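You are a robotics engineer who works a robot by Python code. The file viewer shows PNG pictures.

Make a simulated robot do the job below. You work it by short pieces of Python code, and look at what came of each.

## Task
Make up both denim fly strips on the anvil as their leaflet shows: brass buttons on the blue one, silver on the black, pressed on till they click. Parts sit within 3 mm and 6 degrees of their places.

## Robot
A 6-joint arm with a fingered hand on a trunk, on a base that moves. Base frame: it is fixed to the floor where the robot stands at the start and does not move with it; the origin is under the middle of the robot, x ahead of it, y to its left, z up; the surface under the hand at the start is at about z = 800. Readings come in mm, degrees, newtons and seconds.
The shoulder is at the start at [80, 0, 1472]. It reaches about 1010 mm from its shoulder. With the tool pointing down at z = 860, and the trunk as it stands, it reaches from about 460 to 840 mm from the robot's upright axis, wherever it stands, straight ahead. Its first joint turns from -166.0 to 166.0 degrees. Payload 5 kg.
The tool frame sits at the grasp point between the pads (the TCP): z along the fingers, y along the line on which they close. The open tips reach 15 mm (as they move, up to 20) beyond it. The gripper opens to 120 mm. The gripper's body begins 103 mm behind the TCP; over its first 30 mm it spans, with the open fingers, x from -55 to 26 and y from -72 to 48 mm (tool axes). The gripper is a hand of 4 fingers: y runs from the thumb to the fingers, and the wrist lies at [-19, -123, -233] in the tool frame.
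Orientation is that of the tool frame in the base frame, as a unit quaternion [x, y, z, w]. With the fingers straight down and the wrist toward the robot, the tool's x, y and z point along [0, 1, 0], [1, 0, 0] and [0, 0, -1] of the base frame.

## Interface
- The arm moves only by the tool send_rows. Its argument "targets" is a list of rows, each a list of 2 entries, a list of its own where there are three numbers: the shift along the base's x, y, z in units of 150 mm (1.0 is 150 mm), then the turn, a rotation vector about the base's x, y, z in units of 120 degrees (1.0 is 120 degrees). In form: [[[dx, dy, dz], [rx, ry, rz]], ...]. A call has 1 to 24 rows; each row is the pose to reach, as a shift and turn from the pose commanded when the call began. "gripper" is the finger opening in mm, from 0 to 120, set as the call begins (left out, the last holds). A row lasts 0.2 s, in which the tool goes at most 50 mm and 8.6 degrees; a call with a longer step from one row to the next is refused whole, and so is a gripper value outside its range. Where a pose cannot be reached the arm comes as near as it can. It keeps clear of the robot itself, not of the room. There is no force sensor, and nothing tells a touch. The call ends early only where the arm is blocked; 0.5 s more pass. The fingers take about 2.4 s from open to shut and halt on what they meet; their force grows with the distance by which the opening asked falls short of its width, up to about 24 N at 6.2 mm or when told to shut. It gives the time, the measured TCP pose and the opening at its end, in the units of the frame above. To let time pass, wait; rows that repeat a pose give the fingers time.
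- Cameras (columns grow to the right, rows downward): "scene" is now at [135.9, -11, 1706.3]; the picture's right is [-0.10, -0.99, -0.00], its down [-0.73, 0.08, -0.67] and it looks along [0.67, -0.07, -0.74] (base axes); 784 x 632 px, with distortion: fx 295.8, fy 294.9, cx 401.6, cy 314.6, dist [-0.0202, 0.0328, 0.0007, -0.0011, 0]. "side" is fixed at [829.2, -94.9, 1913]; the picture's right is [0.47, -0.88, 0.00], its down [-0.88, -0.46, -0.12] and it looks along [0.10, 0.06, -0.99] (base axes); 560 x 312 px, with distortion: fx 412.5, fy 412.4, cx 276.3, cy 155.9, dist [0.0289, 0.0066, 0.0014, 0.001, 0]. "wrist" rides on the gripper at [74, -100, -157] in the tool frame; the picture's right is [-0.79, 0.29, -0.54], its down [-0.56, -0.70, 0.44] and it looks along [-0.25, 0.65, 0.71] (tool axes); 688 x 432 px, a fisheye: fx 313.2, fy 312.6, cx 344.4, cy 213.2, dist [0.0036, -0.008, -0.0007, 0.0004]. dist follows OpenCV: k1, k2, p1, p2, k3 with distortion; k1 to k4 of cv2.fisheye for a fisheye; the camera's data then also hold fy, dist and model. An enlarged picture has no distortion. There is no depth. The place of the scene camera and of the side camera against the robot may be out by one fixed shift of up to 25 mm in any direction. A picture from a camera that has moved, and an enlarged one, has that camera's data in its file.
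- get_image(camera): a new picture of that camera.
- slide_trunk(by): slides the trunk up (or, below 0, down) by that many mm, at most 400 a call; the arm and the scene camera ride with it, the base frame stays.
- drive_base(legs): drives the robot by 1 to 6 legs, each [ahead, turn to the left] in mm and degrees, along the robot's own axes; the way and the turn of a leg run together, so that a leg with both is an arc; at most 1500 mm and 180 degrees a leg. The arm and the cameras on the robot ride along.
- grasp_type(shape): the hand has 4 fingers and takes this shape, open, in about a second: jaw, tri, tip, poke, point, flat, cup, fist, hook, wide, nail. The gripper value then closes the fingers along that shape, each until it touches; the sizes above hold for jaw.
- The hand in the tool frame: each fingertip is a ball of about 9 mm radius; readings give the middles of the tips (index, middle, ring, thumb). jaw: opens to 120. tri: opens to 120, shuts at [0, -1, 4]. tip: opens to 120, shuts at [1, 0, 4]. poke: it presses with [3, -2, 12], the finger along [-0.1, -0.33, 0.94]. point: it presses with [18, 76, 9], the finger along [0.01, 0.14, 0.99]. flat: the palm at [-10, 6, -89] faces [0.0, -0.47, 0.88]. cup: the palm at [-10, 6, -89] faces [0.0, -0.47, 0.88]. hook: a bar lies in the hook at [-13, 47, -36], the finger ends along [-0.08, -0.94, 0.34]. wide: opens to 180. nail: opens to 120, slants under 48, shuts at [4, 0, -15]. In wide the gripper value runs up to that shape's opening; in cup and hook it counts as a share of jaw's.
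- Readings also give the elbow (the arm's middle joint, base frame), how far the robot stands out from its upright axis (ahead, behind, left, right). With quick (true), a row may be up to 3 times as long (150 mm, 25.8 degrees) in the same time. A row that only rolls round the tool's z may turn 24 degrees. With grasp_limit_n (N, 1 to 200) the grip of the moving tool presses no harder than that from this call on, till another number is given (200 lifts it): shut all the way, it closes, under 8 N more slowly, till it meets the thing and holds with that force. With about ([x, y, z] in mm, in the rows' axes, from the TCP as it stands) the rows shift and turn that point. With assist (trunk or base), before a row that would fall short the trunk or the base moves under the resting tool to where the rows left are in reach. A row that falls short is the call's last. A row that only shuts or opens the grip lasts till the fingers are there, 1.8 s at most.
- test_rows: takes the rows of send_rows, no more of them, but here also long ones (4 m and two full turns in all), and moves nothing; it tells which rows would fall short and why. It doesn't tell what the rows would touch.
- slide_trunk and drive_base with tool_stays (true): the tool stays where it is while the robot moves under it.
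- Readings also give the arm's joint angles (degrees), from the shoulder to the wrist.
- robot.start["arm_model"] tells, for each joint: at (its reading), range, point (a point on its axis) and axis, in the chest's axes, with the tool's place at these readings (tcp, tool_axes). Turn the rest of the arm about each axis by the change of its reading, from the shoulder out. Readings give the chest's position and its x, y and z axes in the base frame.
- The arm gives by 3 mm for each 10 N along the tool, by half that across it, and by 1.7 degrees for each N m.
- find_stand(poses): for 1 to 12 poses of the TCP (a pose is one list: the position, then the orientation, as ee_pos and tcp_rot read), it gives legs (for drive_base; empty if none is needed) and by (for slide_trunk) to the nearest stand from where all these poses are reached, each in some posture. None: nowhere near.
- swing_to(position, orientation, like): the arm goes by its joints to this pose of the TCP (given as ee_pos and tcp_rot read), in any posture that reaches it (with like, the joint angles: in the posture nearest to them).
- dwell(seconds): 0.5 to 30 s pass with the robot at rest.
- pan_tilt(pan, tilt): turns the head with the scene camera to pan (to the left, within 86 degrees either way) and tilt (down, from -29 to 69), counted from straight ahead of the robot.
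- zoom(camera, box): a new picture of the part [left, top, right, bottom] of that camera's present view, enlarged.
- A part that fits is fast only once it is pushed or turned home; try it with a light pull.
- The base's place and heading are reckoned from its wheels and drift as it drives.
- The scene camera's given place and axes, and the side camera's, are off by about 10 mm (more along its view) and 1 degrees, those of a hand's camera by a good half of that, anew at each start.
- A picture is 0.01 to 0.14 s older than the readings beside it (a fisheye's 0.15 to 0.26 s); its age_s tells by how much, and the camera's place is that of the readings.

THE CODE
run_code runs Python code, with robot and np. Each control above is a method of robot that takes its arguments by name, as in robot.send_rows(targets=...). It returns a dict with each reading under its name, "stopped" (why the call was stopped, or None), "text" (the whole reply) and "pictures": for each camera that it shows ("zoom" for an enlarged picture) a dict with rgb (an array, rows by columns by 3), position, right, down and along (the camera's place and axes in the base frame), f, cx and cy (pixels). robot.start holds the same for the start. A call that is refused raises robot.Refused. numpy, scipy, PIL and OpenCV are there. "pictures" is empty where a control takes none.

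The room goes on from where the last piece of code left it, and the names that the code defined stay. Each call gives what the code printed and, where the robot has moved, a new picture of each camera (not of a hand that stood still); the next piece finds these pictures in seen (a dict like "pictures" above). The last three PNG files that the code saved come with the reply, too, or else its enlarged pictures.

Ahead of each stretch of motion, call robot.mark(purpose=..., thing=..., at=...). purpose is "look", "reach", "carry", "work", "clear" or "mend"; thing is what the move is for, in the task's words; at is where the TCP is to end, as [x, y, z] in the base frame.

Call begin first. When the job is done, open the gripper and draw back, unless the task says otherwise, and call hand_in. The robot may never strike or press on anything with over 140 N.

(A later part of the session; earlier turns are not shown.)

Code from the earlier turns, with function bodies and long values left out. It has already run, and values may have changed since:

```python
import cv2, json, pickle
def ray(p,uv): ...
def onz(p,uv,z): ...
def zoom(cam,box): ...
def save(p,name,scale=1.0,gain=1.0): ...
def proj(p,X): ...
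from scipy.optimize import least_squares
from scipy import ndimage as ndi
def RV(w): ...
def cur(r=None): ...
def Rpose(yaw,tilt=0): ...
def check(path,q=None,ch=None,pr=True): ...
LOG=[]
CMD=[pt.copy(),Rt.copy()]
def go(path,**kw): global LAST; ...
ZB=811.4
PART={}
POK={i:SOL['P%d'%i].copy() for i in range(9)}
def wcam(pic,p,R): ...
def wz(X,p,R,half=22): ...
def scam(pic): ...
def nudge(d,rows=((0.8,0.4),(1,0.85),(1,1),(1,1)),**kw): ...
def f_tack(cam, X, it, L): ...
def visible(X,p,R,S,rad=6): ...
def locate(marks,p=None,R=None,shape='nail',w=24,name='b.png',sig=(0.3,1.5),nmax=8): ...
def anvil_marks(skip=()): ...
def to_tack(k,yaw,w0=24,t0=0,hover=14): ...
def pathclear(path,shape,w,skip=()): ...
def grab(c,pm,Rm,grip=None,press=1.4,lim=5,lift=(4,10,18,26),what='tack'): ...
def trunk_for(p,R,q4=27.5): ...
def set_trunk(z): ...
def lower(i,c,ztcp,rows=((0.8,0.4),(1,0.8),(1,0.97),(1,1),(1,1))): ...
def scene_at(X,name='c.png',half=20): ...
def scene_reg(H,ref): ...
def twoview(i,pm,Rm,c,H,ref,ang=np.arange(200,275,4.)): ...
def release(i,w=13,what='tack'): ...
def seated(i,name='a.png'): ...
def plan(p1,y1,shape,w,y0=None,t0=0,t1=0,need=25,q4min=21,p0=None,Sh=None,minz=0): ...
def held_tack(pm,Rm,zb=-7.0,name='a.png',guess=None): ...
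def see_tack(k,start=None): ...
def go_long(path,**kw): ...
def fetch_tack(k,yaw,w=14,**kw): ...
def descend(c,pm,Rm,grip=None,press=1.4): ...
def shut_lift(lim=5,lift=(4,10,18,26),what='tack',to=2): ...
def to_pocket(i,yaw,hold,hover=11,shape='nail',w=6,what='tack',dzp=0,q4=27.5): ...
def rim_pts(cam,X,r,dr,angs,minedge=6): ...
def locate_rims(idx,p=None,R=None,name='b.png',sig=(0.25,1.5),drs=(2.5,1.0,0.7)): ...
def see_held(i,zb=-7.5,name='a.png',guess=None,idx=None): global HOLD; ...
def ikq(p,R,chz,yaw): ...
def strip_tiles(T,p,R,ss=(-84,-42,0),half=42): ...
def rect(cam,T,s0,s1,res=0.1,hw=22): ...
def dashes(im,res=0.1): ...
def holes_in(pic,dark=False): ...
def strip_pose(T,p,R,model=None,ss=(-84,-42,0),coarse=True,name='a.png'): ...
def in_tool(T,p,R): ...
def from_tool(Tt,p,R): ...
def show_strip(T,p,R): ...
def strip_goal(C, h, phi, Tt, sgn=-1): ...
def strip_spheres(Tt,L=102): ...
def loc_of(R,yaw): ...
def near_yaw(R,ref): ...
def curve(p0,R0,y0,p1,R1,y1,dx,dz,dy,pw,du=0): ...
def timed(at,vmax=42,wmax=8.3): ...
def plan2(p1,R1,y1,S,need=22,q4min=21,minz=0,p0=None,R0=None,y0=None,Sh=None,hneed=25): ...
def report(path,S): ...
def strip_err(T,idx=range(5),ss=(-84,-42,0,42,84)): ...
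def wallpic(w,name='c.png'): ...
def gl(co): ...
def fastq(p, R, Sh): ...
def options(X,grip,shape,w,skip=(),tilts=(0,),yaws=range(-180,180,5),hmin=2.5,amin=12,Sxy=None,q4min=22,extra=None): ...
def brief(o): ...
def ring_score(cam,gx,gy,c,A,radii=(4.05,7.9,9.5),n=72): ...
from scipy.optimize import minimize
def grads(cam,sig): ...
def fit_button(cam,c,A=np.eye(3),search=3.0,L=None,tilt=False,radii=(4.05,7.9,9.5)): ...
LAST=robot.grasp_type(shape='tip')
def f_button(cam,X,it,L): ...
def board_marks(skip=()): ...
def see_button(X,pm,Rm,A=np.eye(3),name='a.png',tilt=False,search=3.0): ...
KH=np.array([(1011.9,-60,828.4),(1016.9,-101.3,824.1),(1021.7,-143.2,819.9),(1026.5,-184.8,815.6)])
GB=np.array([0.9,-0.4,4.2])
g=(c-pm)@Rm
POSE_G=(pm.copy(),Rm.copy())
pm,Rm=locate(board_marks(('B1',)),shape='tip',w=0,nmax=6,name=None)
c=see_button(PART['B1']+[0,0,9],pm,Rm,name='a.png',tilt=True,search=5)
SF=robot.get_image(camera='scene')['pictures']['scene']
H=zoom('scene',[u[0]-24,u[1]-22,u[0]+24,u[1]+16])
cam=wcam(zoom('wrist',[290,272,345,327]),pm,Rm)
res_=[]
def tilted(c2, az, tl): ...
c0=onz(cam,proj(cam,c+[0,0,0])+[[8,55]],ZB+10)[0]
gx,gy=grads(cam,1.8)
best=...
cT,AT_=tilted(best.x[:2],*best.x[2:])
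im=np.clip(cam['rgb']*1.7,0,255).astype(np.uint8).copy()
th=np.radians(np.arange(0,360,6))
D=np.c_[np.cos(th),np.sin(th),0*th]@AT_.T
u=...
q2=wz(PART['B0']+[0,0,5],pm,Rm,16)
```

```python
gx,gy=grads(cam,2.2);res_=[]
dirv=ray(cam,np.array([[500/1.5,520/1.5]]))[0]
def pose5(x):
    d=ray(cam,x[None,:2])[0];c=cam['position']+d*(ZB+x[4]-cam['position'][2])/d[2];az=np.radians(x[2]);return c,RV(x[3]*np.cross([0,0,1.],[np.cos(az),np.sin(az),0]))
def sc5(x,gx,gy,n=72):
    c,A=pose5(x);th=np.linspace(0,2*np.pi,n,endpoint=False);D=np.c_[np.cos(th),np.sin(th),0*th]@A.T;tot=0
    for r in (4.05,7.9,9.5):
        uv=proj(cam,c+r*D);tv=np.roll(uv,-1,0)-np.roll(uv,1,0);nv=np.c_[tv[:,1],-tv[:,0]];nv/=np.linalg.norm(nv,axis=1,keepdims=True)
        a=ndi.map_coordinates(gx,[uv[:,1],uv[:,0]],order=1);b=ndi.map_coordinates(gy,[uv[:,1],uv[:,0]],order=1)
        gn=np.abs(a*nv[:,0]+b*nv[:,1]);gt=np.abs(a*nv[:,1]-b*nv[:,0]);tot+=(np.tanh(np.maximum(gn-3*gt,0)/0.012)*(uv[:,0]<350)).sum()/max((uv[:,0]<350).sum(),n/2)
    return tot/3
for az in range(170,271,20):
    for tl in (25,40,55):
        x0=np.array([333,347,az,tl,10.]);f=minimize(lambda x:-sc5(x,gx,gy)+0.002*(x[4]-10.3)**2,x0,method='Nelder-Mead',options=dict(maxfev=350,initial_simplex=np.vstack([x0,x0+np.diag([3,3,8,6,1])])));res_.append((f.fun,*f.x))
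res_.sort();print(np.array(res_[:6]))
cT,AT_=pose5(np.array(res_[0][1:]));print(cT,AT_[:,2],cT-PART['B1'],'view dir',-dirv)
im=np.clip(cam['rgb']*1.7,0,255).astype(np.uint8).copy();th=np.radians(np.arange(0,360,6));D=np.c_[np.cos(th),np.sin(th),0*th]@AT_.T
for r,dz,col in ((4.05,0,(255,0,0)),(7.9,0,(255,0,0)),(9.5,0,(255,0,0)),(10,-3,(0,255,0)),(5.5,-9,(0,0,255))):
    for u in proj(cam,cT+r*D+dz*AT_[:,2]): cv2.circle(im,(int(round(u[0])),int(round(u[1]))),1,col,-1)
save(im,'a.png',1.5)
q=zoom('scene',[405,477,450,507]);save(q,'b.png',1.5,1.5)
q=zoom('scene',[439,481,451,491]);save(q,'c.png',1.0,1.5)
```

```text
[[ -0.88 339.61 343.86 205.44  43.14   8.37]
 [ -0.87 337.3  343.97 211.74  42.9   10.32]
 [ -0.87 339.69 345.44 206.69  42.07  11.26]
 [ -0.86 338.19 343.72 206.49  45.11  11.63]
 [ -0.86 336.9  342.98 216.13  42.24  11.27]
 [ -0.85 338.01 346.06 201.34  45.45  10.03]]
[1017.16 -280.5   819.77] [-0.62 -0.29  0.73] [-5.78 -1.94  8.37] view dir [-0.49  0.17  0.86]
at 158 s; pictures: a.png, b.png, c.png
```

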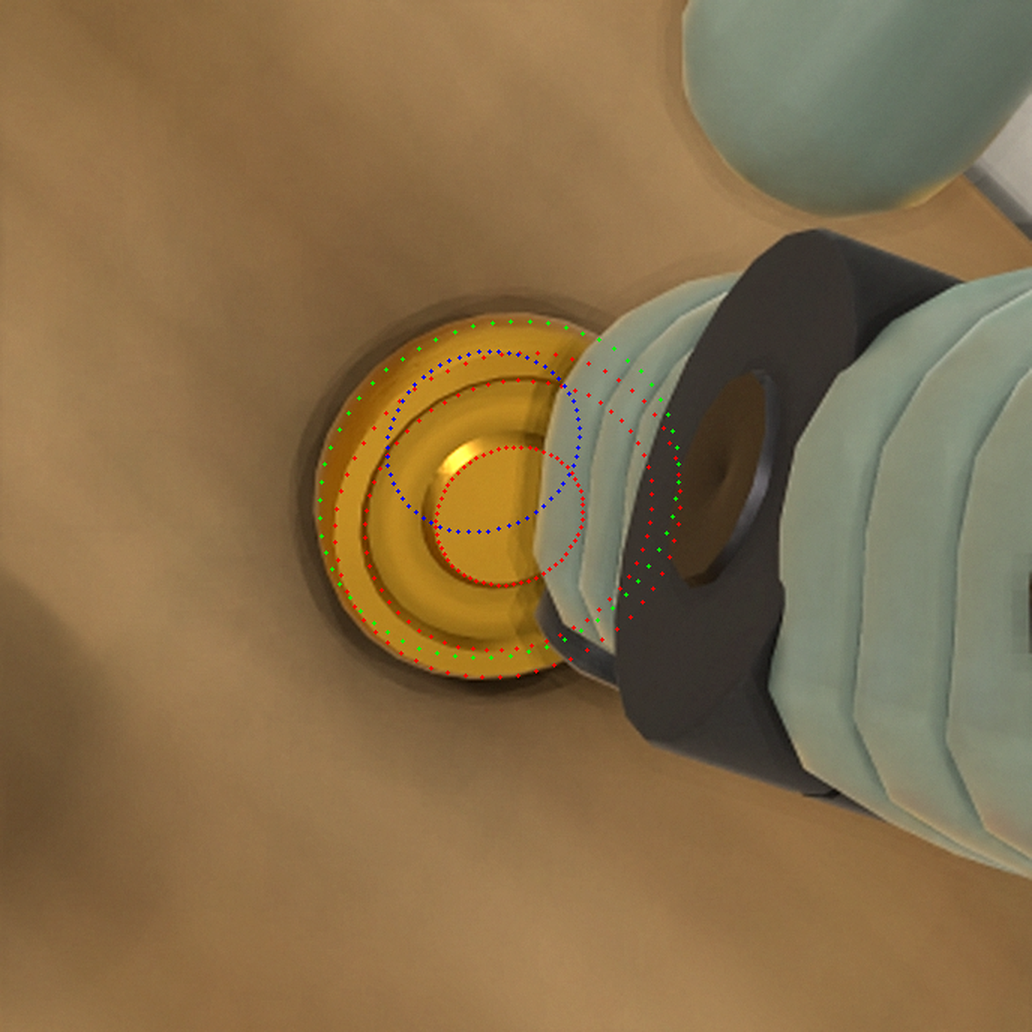

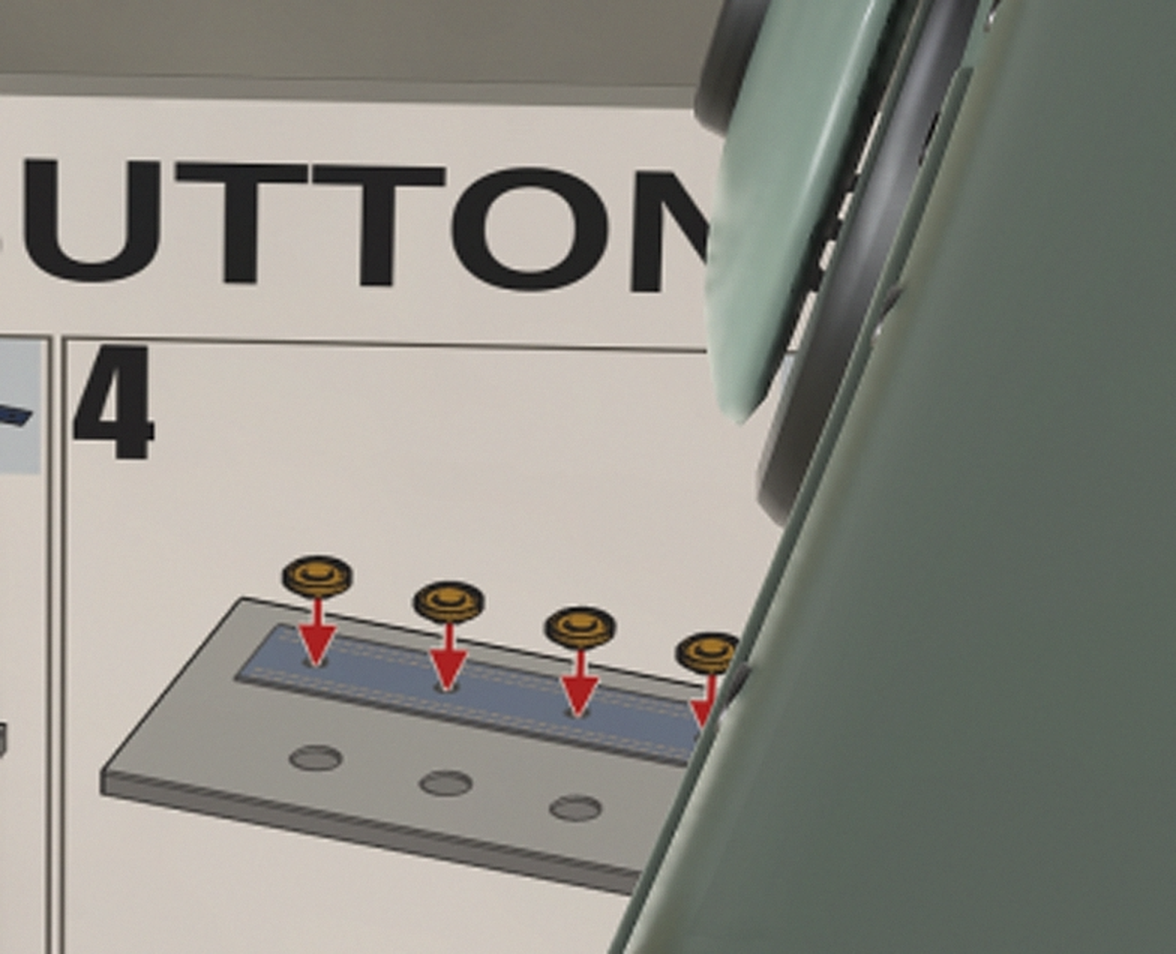

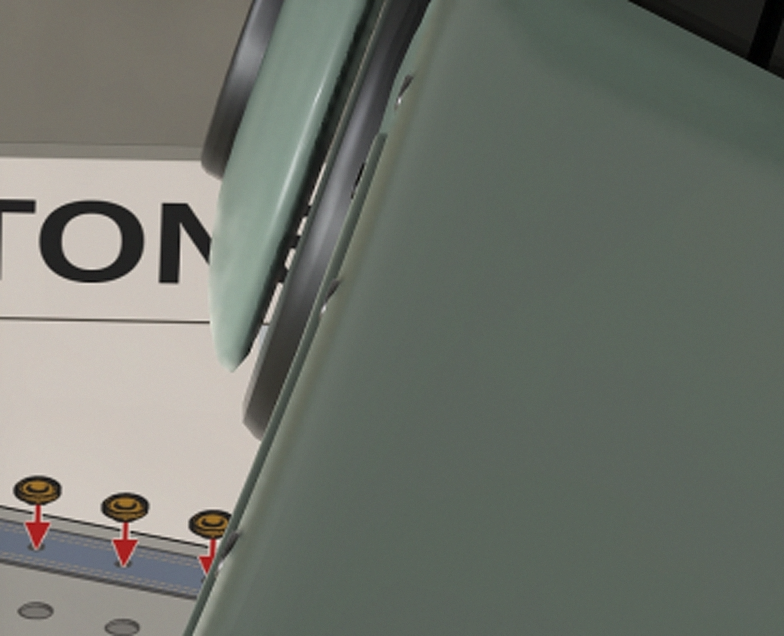

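```python
CMD[0],CMD[1]=pm.copy(),Rm.copy()
cT=np.array([1016.0,-279.7,ZB]);a_=np.array([np.cos(np.radians(27)),np.sin(np.radians(27)),0]);TH=np.array([0.2,-24.7,13.1])
Rb=Rpose(20)
def thumb_at(s,h): return (cT+a_*s+[0,0,h]-Rb@TH,Rb)
up=cT+a_*7.6+[0,0,9];hov=up-Rb@GB
robot.mark(purpose='mend',thing='brass button that tipped over',at=thumb_at(2.5,11)[0].tolist())
p0=thumb_at(-10,12)[0]
path=[(CMD[0]+(p0-CMD[0])*[k,k,k**2],Rb) for k in (0.25,0.55,0.8,0.95)]+[thumb_at(s,h) for s,h in ((-9,11.5),(-6,11.2),(-3,11.2),(0,11.2),(2.5,11.4),(2.5,12.5))]
pe=path[-1][0];path+=[(pe+(hov+[0,0,12.5]-pe)*k,Rb) for k in (0.3,0.7,1,1,1)]
print(pathclear(path,'tip',30,('B1',)),check(path,pr=False)[0])
go(path,gripper=30)
pm,Rm=locate(board_marks(('B1',)),shape='tip',w=30,nmax=6,name=None)
c=see_button(up,pm,Rm,tilt=True,search=4)
save(zoom('wrist',[280,200,420,340]),'c.png',1.2,2.0)
```

```text
(12, 'S3', 17.9) 50.0821208686266
t 160.9 pos [1024.6 -275.5  839.4] err [1.14 1.46 2.3 ] rot err [ 0.09 -0.07 -0.3 ] width 26.6 stopped None chest z 1557.7 q [31.7, 31.6, 0.0, 36.9, 35.5, -45.5, -63.5]
  tips [0.2, 23.7, 5.4] [-0.9, -25.5, 3.3]
locate n 6 of 6 corr [-0.24  0.19  0.05 -1.64 -0.99 -1.26] sd [0.17 0.13 0.33] rms 0.8
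  tilt fit [-0.05 -0.02 -1.82 -0.07  3.35] score 0.758 -> 0.796
button - expected [ 0.51 -0.72  0.  ] in tool [-0.53  0.19 17.74] score 0.76
at 161 s; pictures: scene, wrist, side, a.png, c.png
```

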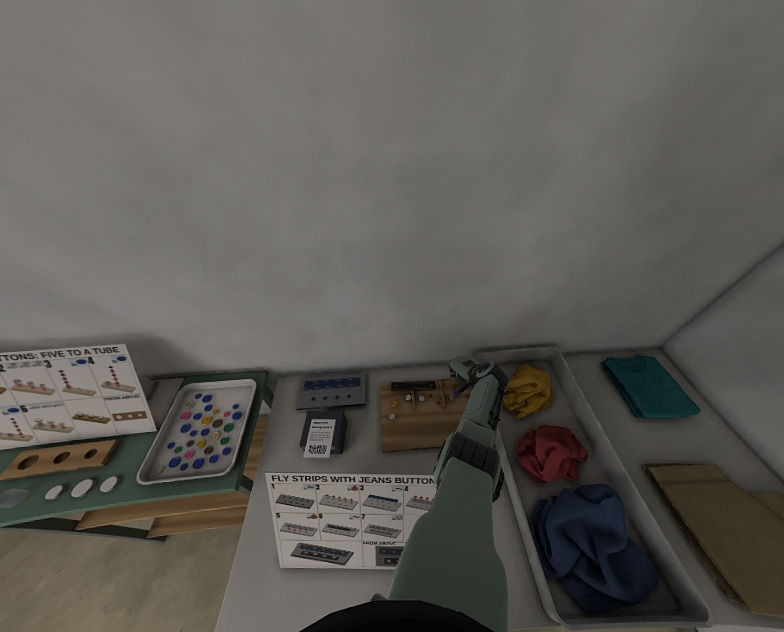

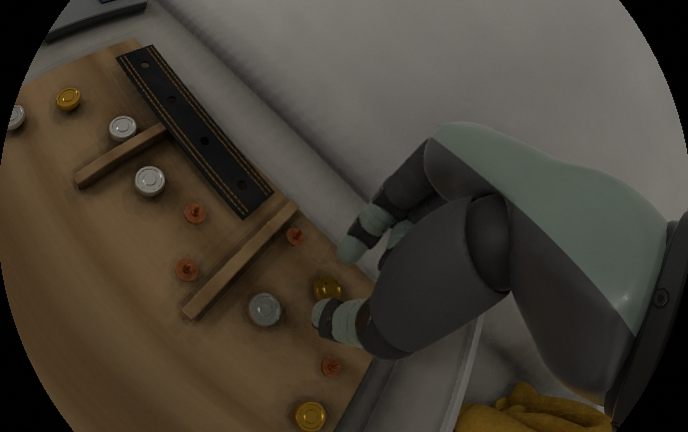

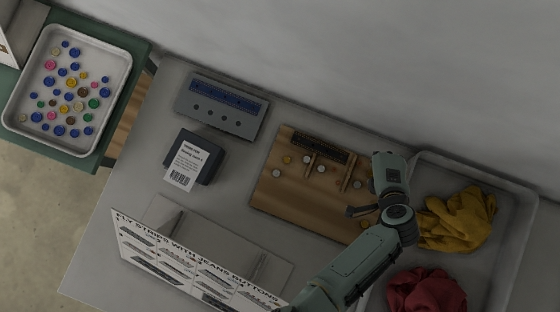

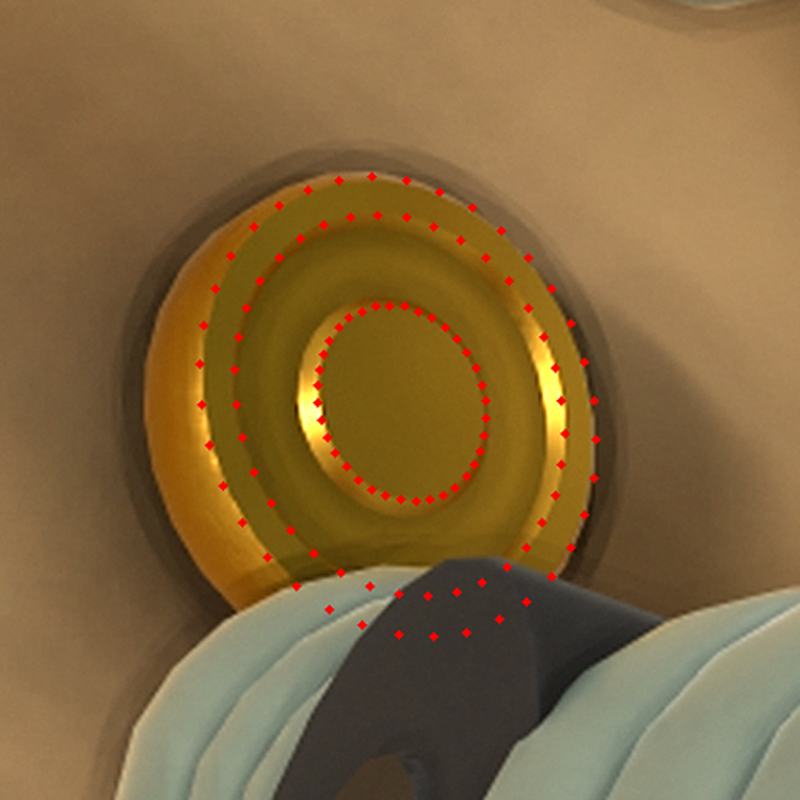

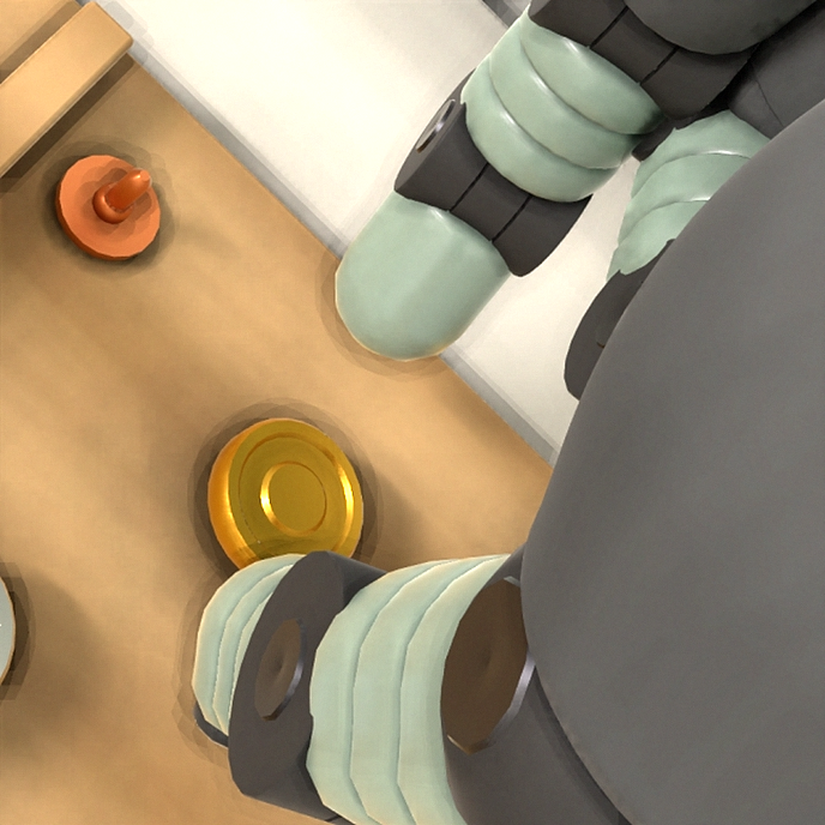

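```python
PART['B1'][:2]=c[:2]
robot.mark(purpose='reach',thing='brass button on the board',at=(c-Rm@GB).tolist())
GB=np.array([0.7,-0.2,3.9])
descend(c,pm,Rm,GB,press=1.7)
pm,Rm=locate(board_marks(('B1',)),shape='tip',w=30,nmax=6,name=None)
c=see_button(PART['B1']+[0,0,9],pm,Rm,name='b.png');print('commanded z',CMD[0][2],'measured',pm[2],'board in tool z',pm[2]-ZB)
SF=robot.get_image(camera='scene')['pictures']['scene'];u=proj(scam(SF),pm-[0,0,5])[0];H=zoom('scene',[u[0]-20,u[1]-16,u[0]+20,u[1]+16]);save(H,'c.png',1.3,2)
```

```text
t 162.2 pos [1026.6 -278.1  824.8] err [ 2.89 -0.55  2.2 ] rot err [ 0.17 -0.28 -0.05] width 29.2 stopped None chest z 1557.7 q [31.8, 35.4, 0.0, 27.0, 39.7, -40.7, -69.2]
  tips [1.2, 23.9, 4.9] [-0.9, -25.5, 3.3]
locate n 6 of 6 corr [ 0.06  0.06  0.01 -1.37 -0.74 -0.27] sd [0.13 0.09 0.25] rms 0.64
button - expected [-0.02  0.02  0.  ] in tool [ 2.44 -1.22  4.13] score 0.90
commanded z 822.6005863742016 measured 824.5328546391885 board in tool z 13.132854639188508
at 162 s; pictures: scene, wrist, side, b.png, c.png
```

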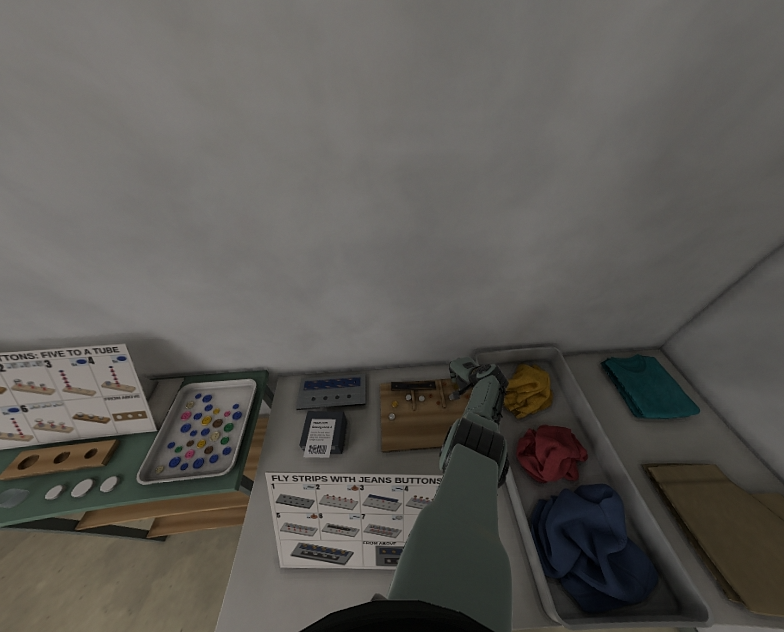

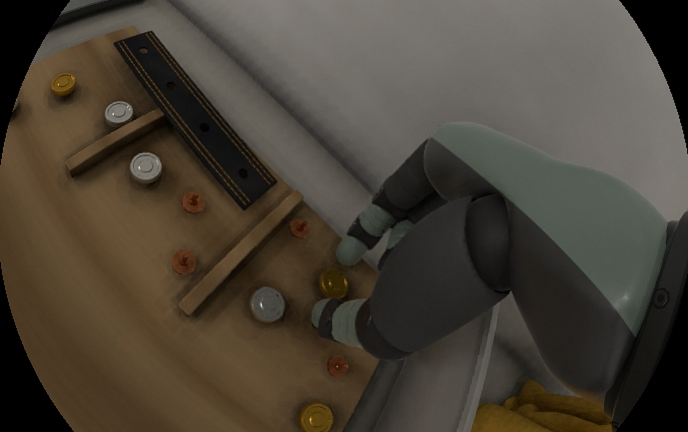

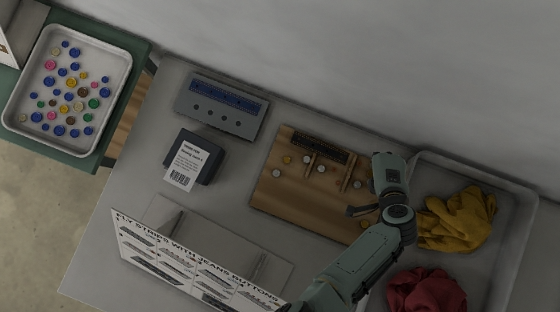

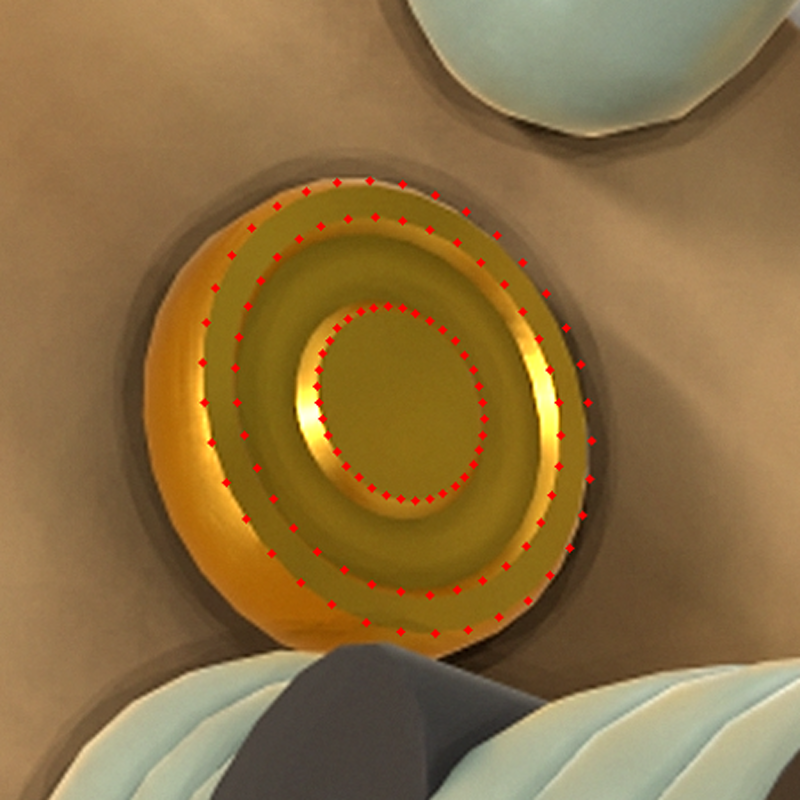

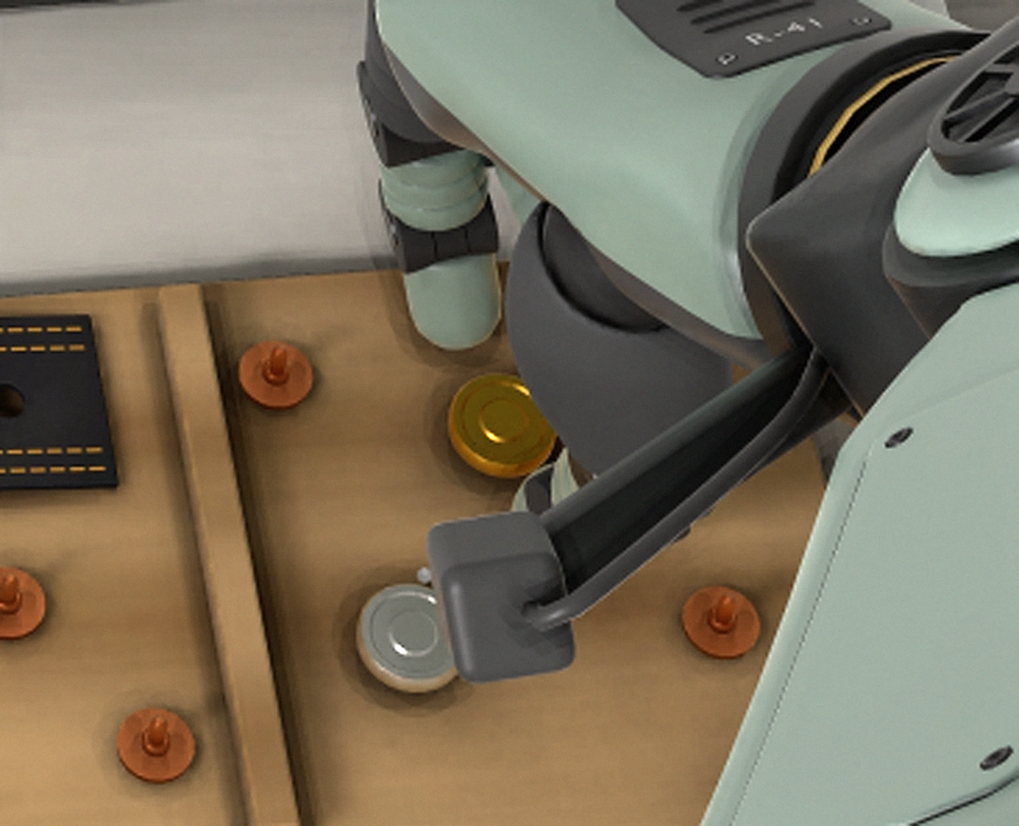

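```python
nudge(Rm@[1.1,-0.4,0]+[0,0,0.4],rows=((1,1),(1,1),(1,1)))
pm,Rm=locate(board_marks(('B1',)),shape='tip',w=30,nmax=6,name=None)
c=see_button(PART['B1']+[0,0,9],pm,Rm,name='b.png');g=(c-pm)@Rm
if abs(g[0]-0.7)<1.1:
    go([(CMD[0],CMD[1])],gripper=0,grasp_limit_n=3)
    print(LAST['fingertips'])
    pm,Rm=locate(board_marks(('B1',)),shape='tip',w=18,nmax=6,name=None)
    c=see_button(c,pm,Rm,name='a.png',tilt=True)
    H=zoom('scene',[u[0]-20,u[1]-16,u[0]+20,u[1]+16]);save(H,'c.png',1.3,2)
```

```text
t 162.9 pos [1026.7 -277.1  826.3] err [ 3.73 -0.45  3.3 ] rot err [ 0.14 -0.53 -0.05] width 31.3 stopped None chest z 1557.7 q [31.7, 35.3, 0.0, 27.3, 39.4, -40.8, -68.9]
  tips [0.6, 24.4, 4.4] [-0.9, -25.5, 3.3]
locate n 6 of 6 corr [-0.15  0.35  0.01 -1.71 -1.48 -1.65] sd [0.14 0.1  0.31] rms 0.77
button - expected [0.09 0.   0.  ] in tool [ 2.07 -0.98  4.25] score 0.91
at 163 s; pictures: scene, wrist, side, b.png
```

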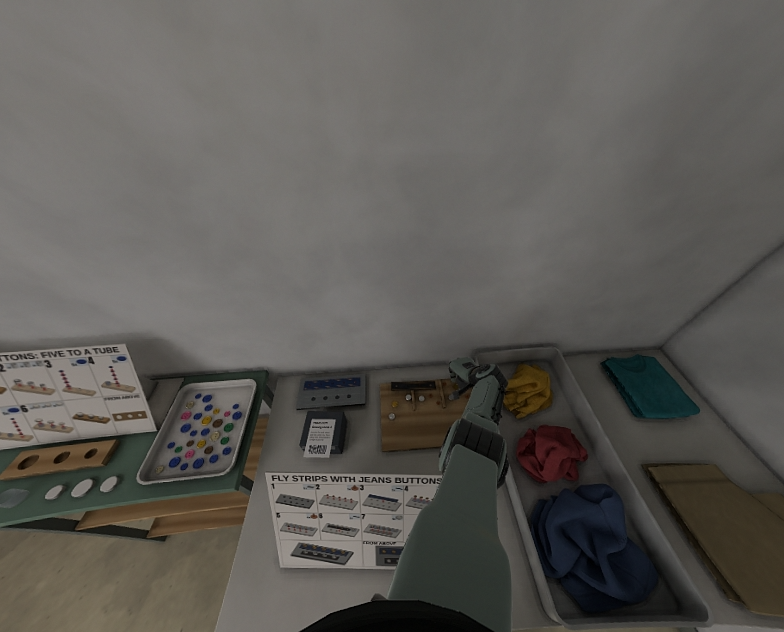

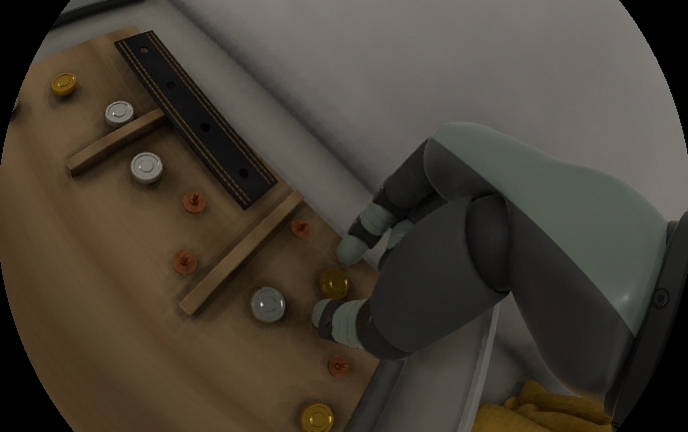

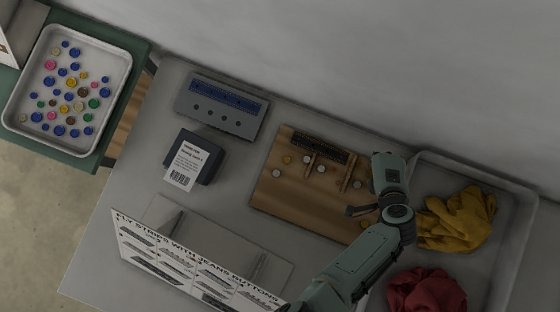

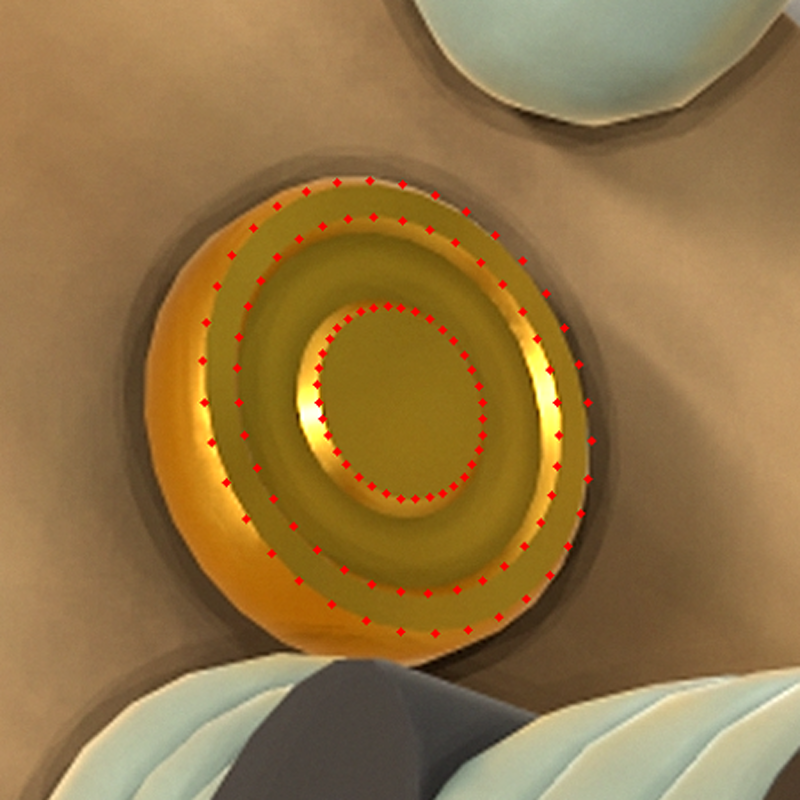

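```python
Xi=pm+Rm@[1,24,5]
wi=wcam(wz(Xi,pm,Rm,28),pm,Rm);u=proj(scam(SF),Xi)[0];H=zoom('scene',[u[0]-20,u[1]-16,u[0]+20,u[1]+16]);si=scam(H)
cb,s=fit_button(si,PART['B1']+[0,0,9],search=2);print('scene button',cb-c,s);si['position']=si['position']-(cb-c)
def sph_edges(cam,C,r,angs,dr=2.5):
    im=ndi.gaussian_filter(cam['rgb'].astype(float),(1,1,0));g=(im[...,1]-im[...,0])/(im.sum(2)+30);u=proj(cam,C)[0];ppm=cam['f']/np.linalg.norm(C-cam['position']);out=[]
    rs=np.arange(r-dr,r+dr,0.04)*ppm
    for a in np.radians(angs):
        uv=u+np.outer(rs,[np.cos(a),np.sin(a)]);v=ndi.map_coordinates(g,[uv[:,1],uv[:,0]],order=1);out.append(uv[(-np.gradient(v)).argmax()])
    return np.array(out)
def sph_res(cam,uv,C,r):
    d=ray(cam,uv);v=C-cam['position'];return np.linalg.norm(v-(d@v)[:,None]*d,axis=1)-r
C=Xi.copy();r=8.2
for dr in (3,1.2):
    ew=sph_edges(wi,C,r,np.arange(45,205,4.),dr);es=sph_edges(si,C,r,np.arange(15,170,5.),dr)
    f=least_squares(lambda x:np.r_[sph_res(wi,ew,x[:3],x[3]),sph_res(si,es,x[:3],x[3])],[*C,r],loss='cauchy',f_scale=0.15);C,r=f.x[:3],f.x[3]
print('index ball: height',C[2]-ZB,'r',r,'in tool',(C-pm)@Rm,'rms',np.abs(f.fun).mean())
o=[]
for cam,e in((wi,ew),(si,es)):
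    im=np.clip(cam['rgb']*1.8,0,255).astype(np.uint8).copy()
    for q in e: cv2.circle(im,(int(round(q[0])),int(round(q[1]))),1,(255,0,0),-1)
    uc=proj(cam,C)[0];ppm=cam['f']/np.linalg.norm(C-cam['position']);h=int(20*ppm);im=np.pad(im,((h,h),(h,h),(0,0)))[int(uc[1]):int(uc[1])+2*h,int(uc[0]):int(uc[0])+2*h];o.append(cv2.resize(im,(600,600),interpolation=cv2.INTER_CUBIC))
save(np.hstack(o),'a.png',1)
save(zoom('wrist',[295,285,365,355]),'b.png',1.2,2.2)
import collections
D=collections.defaultdict(list)
for l in LOG:
    if 'fingertips' in l: D[(l.get('shape'),int(l['width']//8*8))].append(np.r_[l['width'],np.array(l['fingertips'])[[0,3]].ravel()])
for k in sorted(D,key=str): a=np.unique(np.array(D[k]),axis=0);print(k,len(a),a.mean(0))
```

```text
scene button [ 0.47 -0.9   0.  ] 0.6336278602505385
index ball: height 10.30337810621927 r 9.2169539949755 in tool [ 1.61 24.59  2.95] rms 0.21751630016261908
('nail', 0) 20 [  5.57   5.1   11.07 -14.38   2.97 -15.34 -16.25]
('nail', 104) 2 [107.4  -0.4  70.8   1.8   0.5 -69.9   1.8]
('nail', 112) 2 [114.4   0.4  68.3   3.    0.5 -69.9   1.8]
('nail', 16) 1 [ 16.    5.1  14.1 -16.4   3.  -18.6 -18.5]
('nail', 24) 6 [ 26.27   4.17  21.93 -14.97   2.97 -23.67 -16.97]
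('nail', 32) 4 [ 35.85   3.27  27.02 -14.38   2.55 -28.25 -16.35]
('nail', 8) 10 [ 14.18   4.45  16.23 -14.51   2.46 -17.36 -16.32]
('tip', 0) 3 [ 1.03  3.07  8.53  5.07  0.27 -8.77  2.8 ]
('tip', 16) 2 [ 17.6    2.15  12.2    4.05   0.75 -15.25   2.  ]
('tip', 24) 5 [ 28.96   0.88  24.2    5.22  -0.5  -25.18   2.82]
('tip', 8) 1 [ 15.4   1.9  15.1   3.8  -0.1 -18.2   2.9]
at 163 s; pictures: a.png, b.png
```

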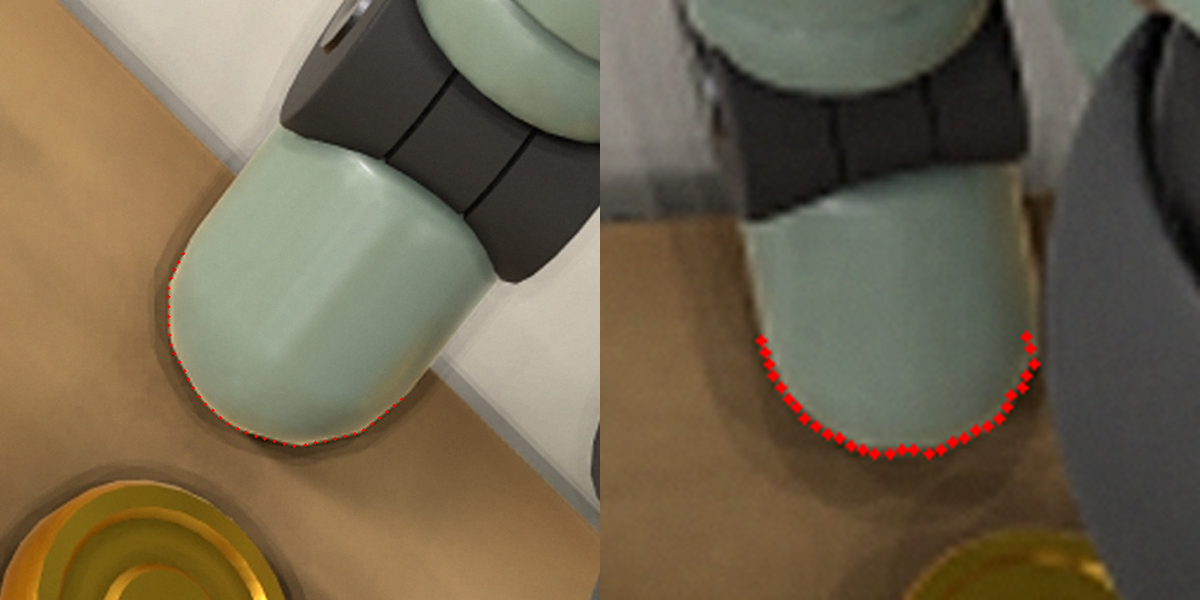

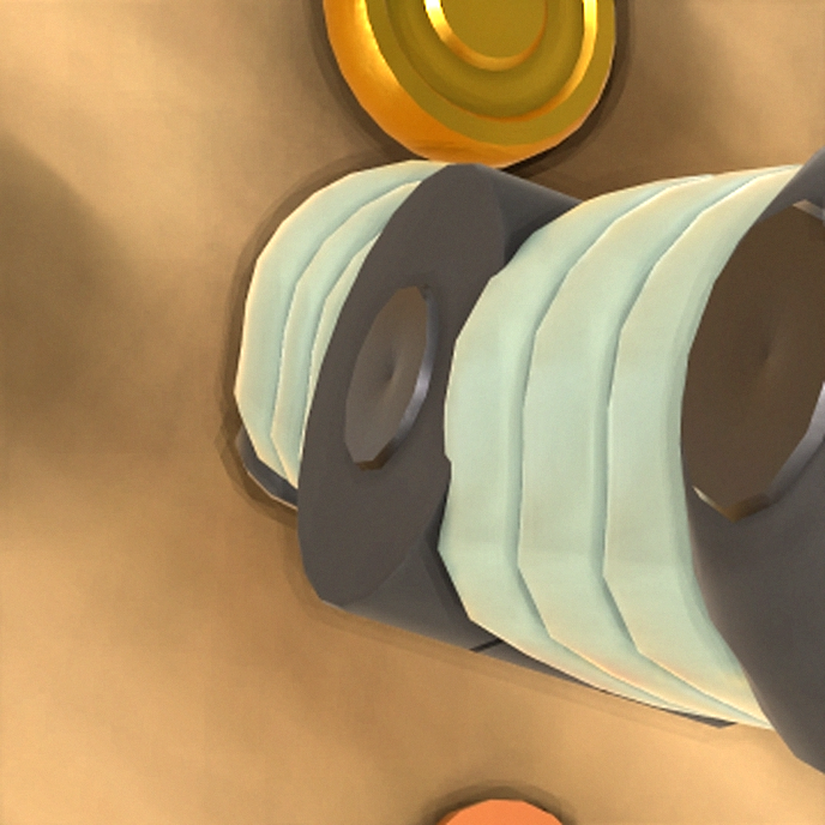

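```python
go([(CMD[0],CMD[1])],gripper=0,grasp_limit_n=4)
print(LAST['fingertips'])
pm,Rm=locate(board_marks(('B1',)),shape='tip',w=18,nmax=6,name=None)
c=see_button(c,pm,Rm,name='a.png',tilt=True)
u=proj(scam(SF),pm)[0];H=zoom('scene',[u[0]-20,u[1]-16,u[0]+20,u[1]+16]);save(H['rgb'][200:420,290:510],'c.png',3.5,2)
save(zoom('wrist',[300,240,375,330]),'b.png',1.2,2.0)
```

```text
t 163.6 pos [1027.4 -275.5  826.6] err [4.43 1.15 3.6 ] rot err [ 0.16 -0.69 -0.11] width 21.1 stopped None chest z 1557.7 q [31.7, 35.2, 0.0, 27.4, 39.8, -40.7, -69.1]
  tips [1.6, 20.7, 5.1] [-0.2, -20.2, 2.9]
[[1.6, 20.7, 5.1], [-11.7, -3.5, -55.7], [-33.4, -7.8, -66.4], [-0.2, -20.2, 2.9]]
locate n 6 of 6 corr [-0.13  0.68  0.03 -1.53 -2.83 -1.95] sd [0.15 0.1  0.3 ] rms 0.96
  tilt fit [ 0.06 -0.03 -0.82  1.25  0.06] score 0.775 -> 0.809
button - expected [1.56 1.05 0.  ] in tool [ 2.59 -0.06  4.24] score 0.78
at 164 s; pictures: scene, wrist, side, a.png, c.png, b.png
```

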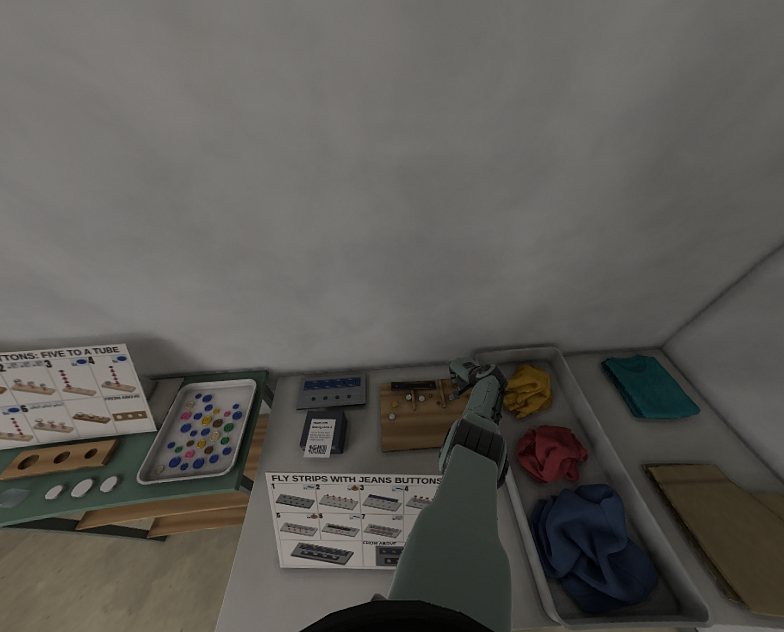

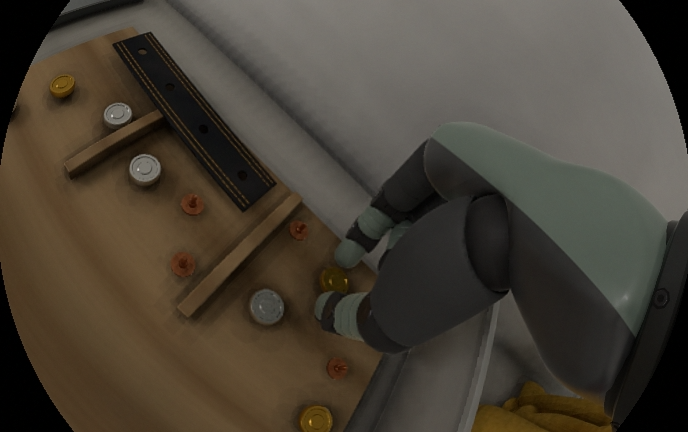

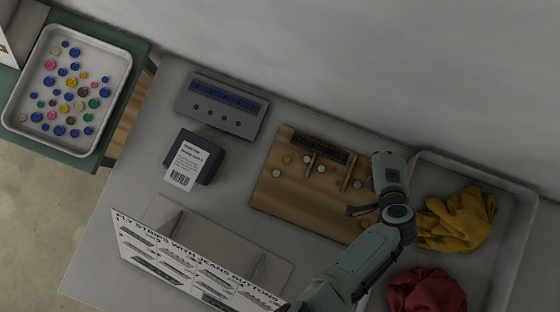

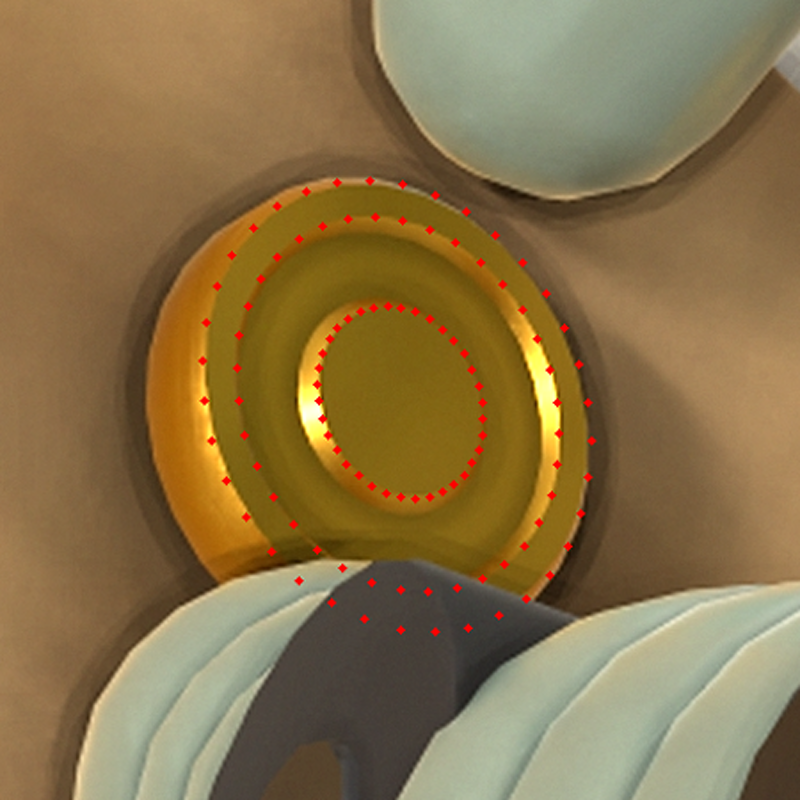

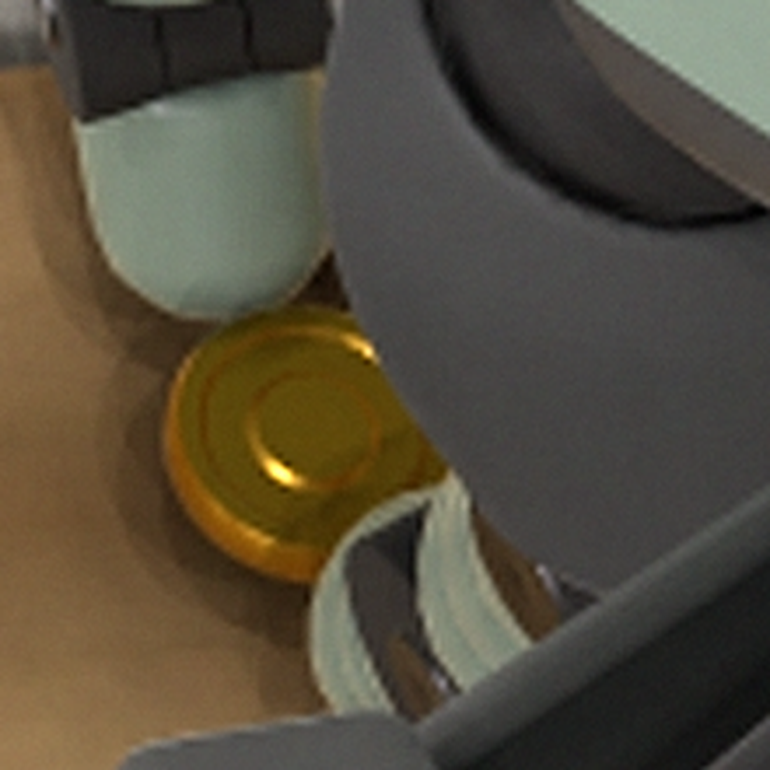

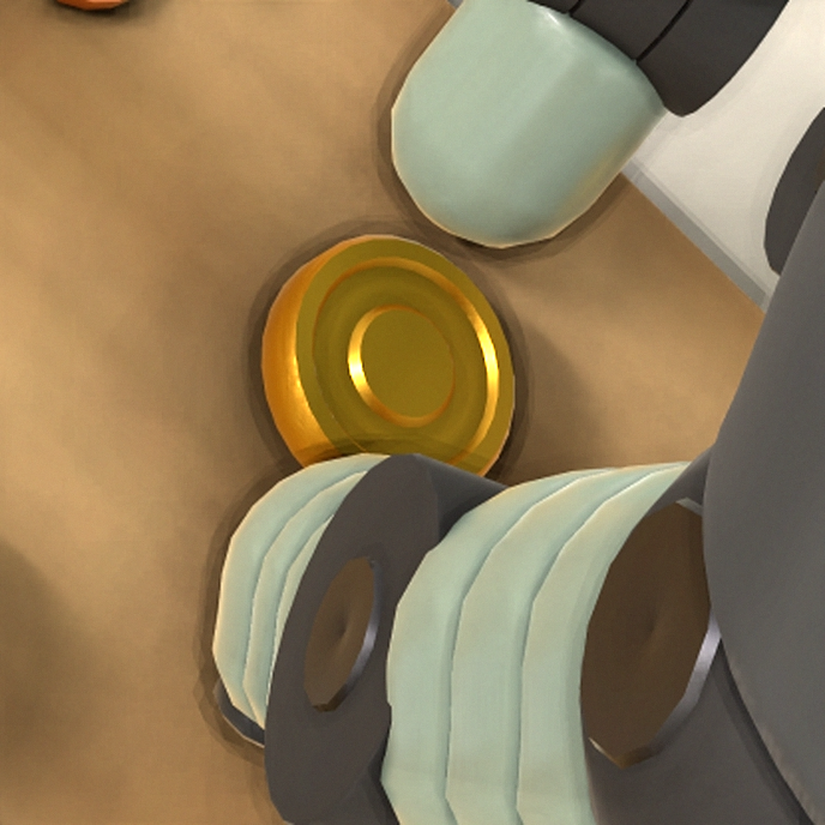

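```python
nudge([0,0,1.3],rows=((0.6,0.6),(1,1),(1,1),(1,1)))
pm,Rm=locate(board_marks(('B1',)),shape='tip',w=18,nmax=6,name=None);print(pm,pm-CMD[0])
c=see_button(c,pm,Rm,name='a.png',tilt=True)
u=proj(scam(SF),pm)[0];H=zoom('scene',[u[0]-20,u[1]-16,u[0]+20,u[1]+16]);save(H['rgb'][200:420,290:510],'c.png',3.5,2)
save(zoom('wrist',[300,240,375,330]),'b.png',1.2,2.0)
```

```text
t 164.7 pos [1026.  -277.5  824.7] err [ 3.03 -0.85  0.4 ] rot err [ 0.17 -0.28 -0.11] width 16.2 stopped None chest z 1557.7 q [31.7, 35.0, 0.0, 27.9, 39.2, -41.1, -68.5]
  tips [2.4, 16.7, 4.9] [0.3, -17.8, 2.7]
locate n 6 of 6 corr [ 0.07  0.12  0.06 -0.86 -0.47 -0.11] sd [0.13 0.09 0.25] rms 0.67
[1025.14 -277.97  824.59] [ 2.18 -1.32  0.29]
  tilt fit [-0.16  0.06  0.48 -9.22  6.02] score 0.616 -> 0.708
button - expected [-0.61  0.49  0.  ] in tool [2.66 0.08 4.2 ] score 0.62
at 165 s; pictures: scene, wrist, side, a.png, c.png, b.png
```

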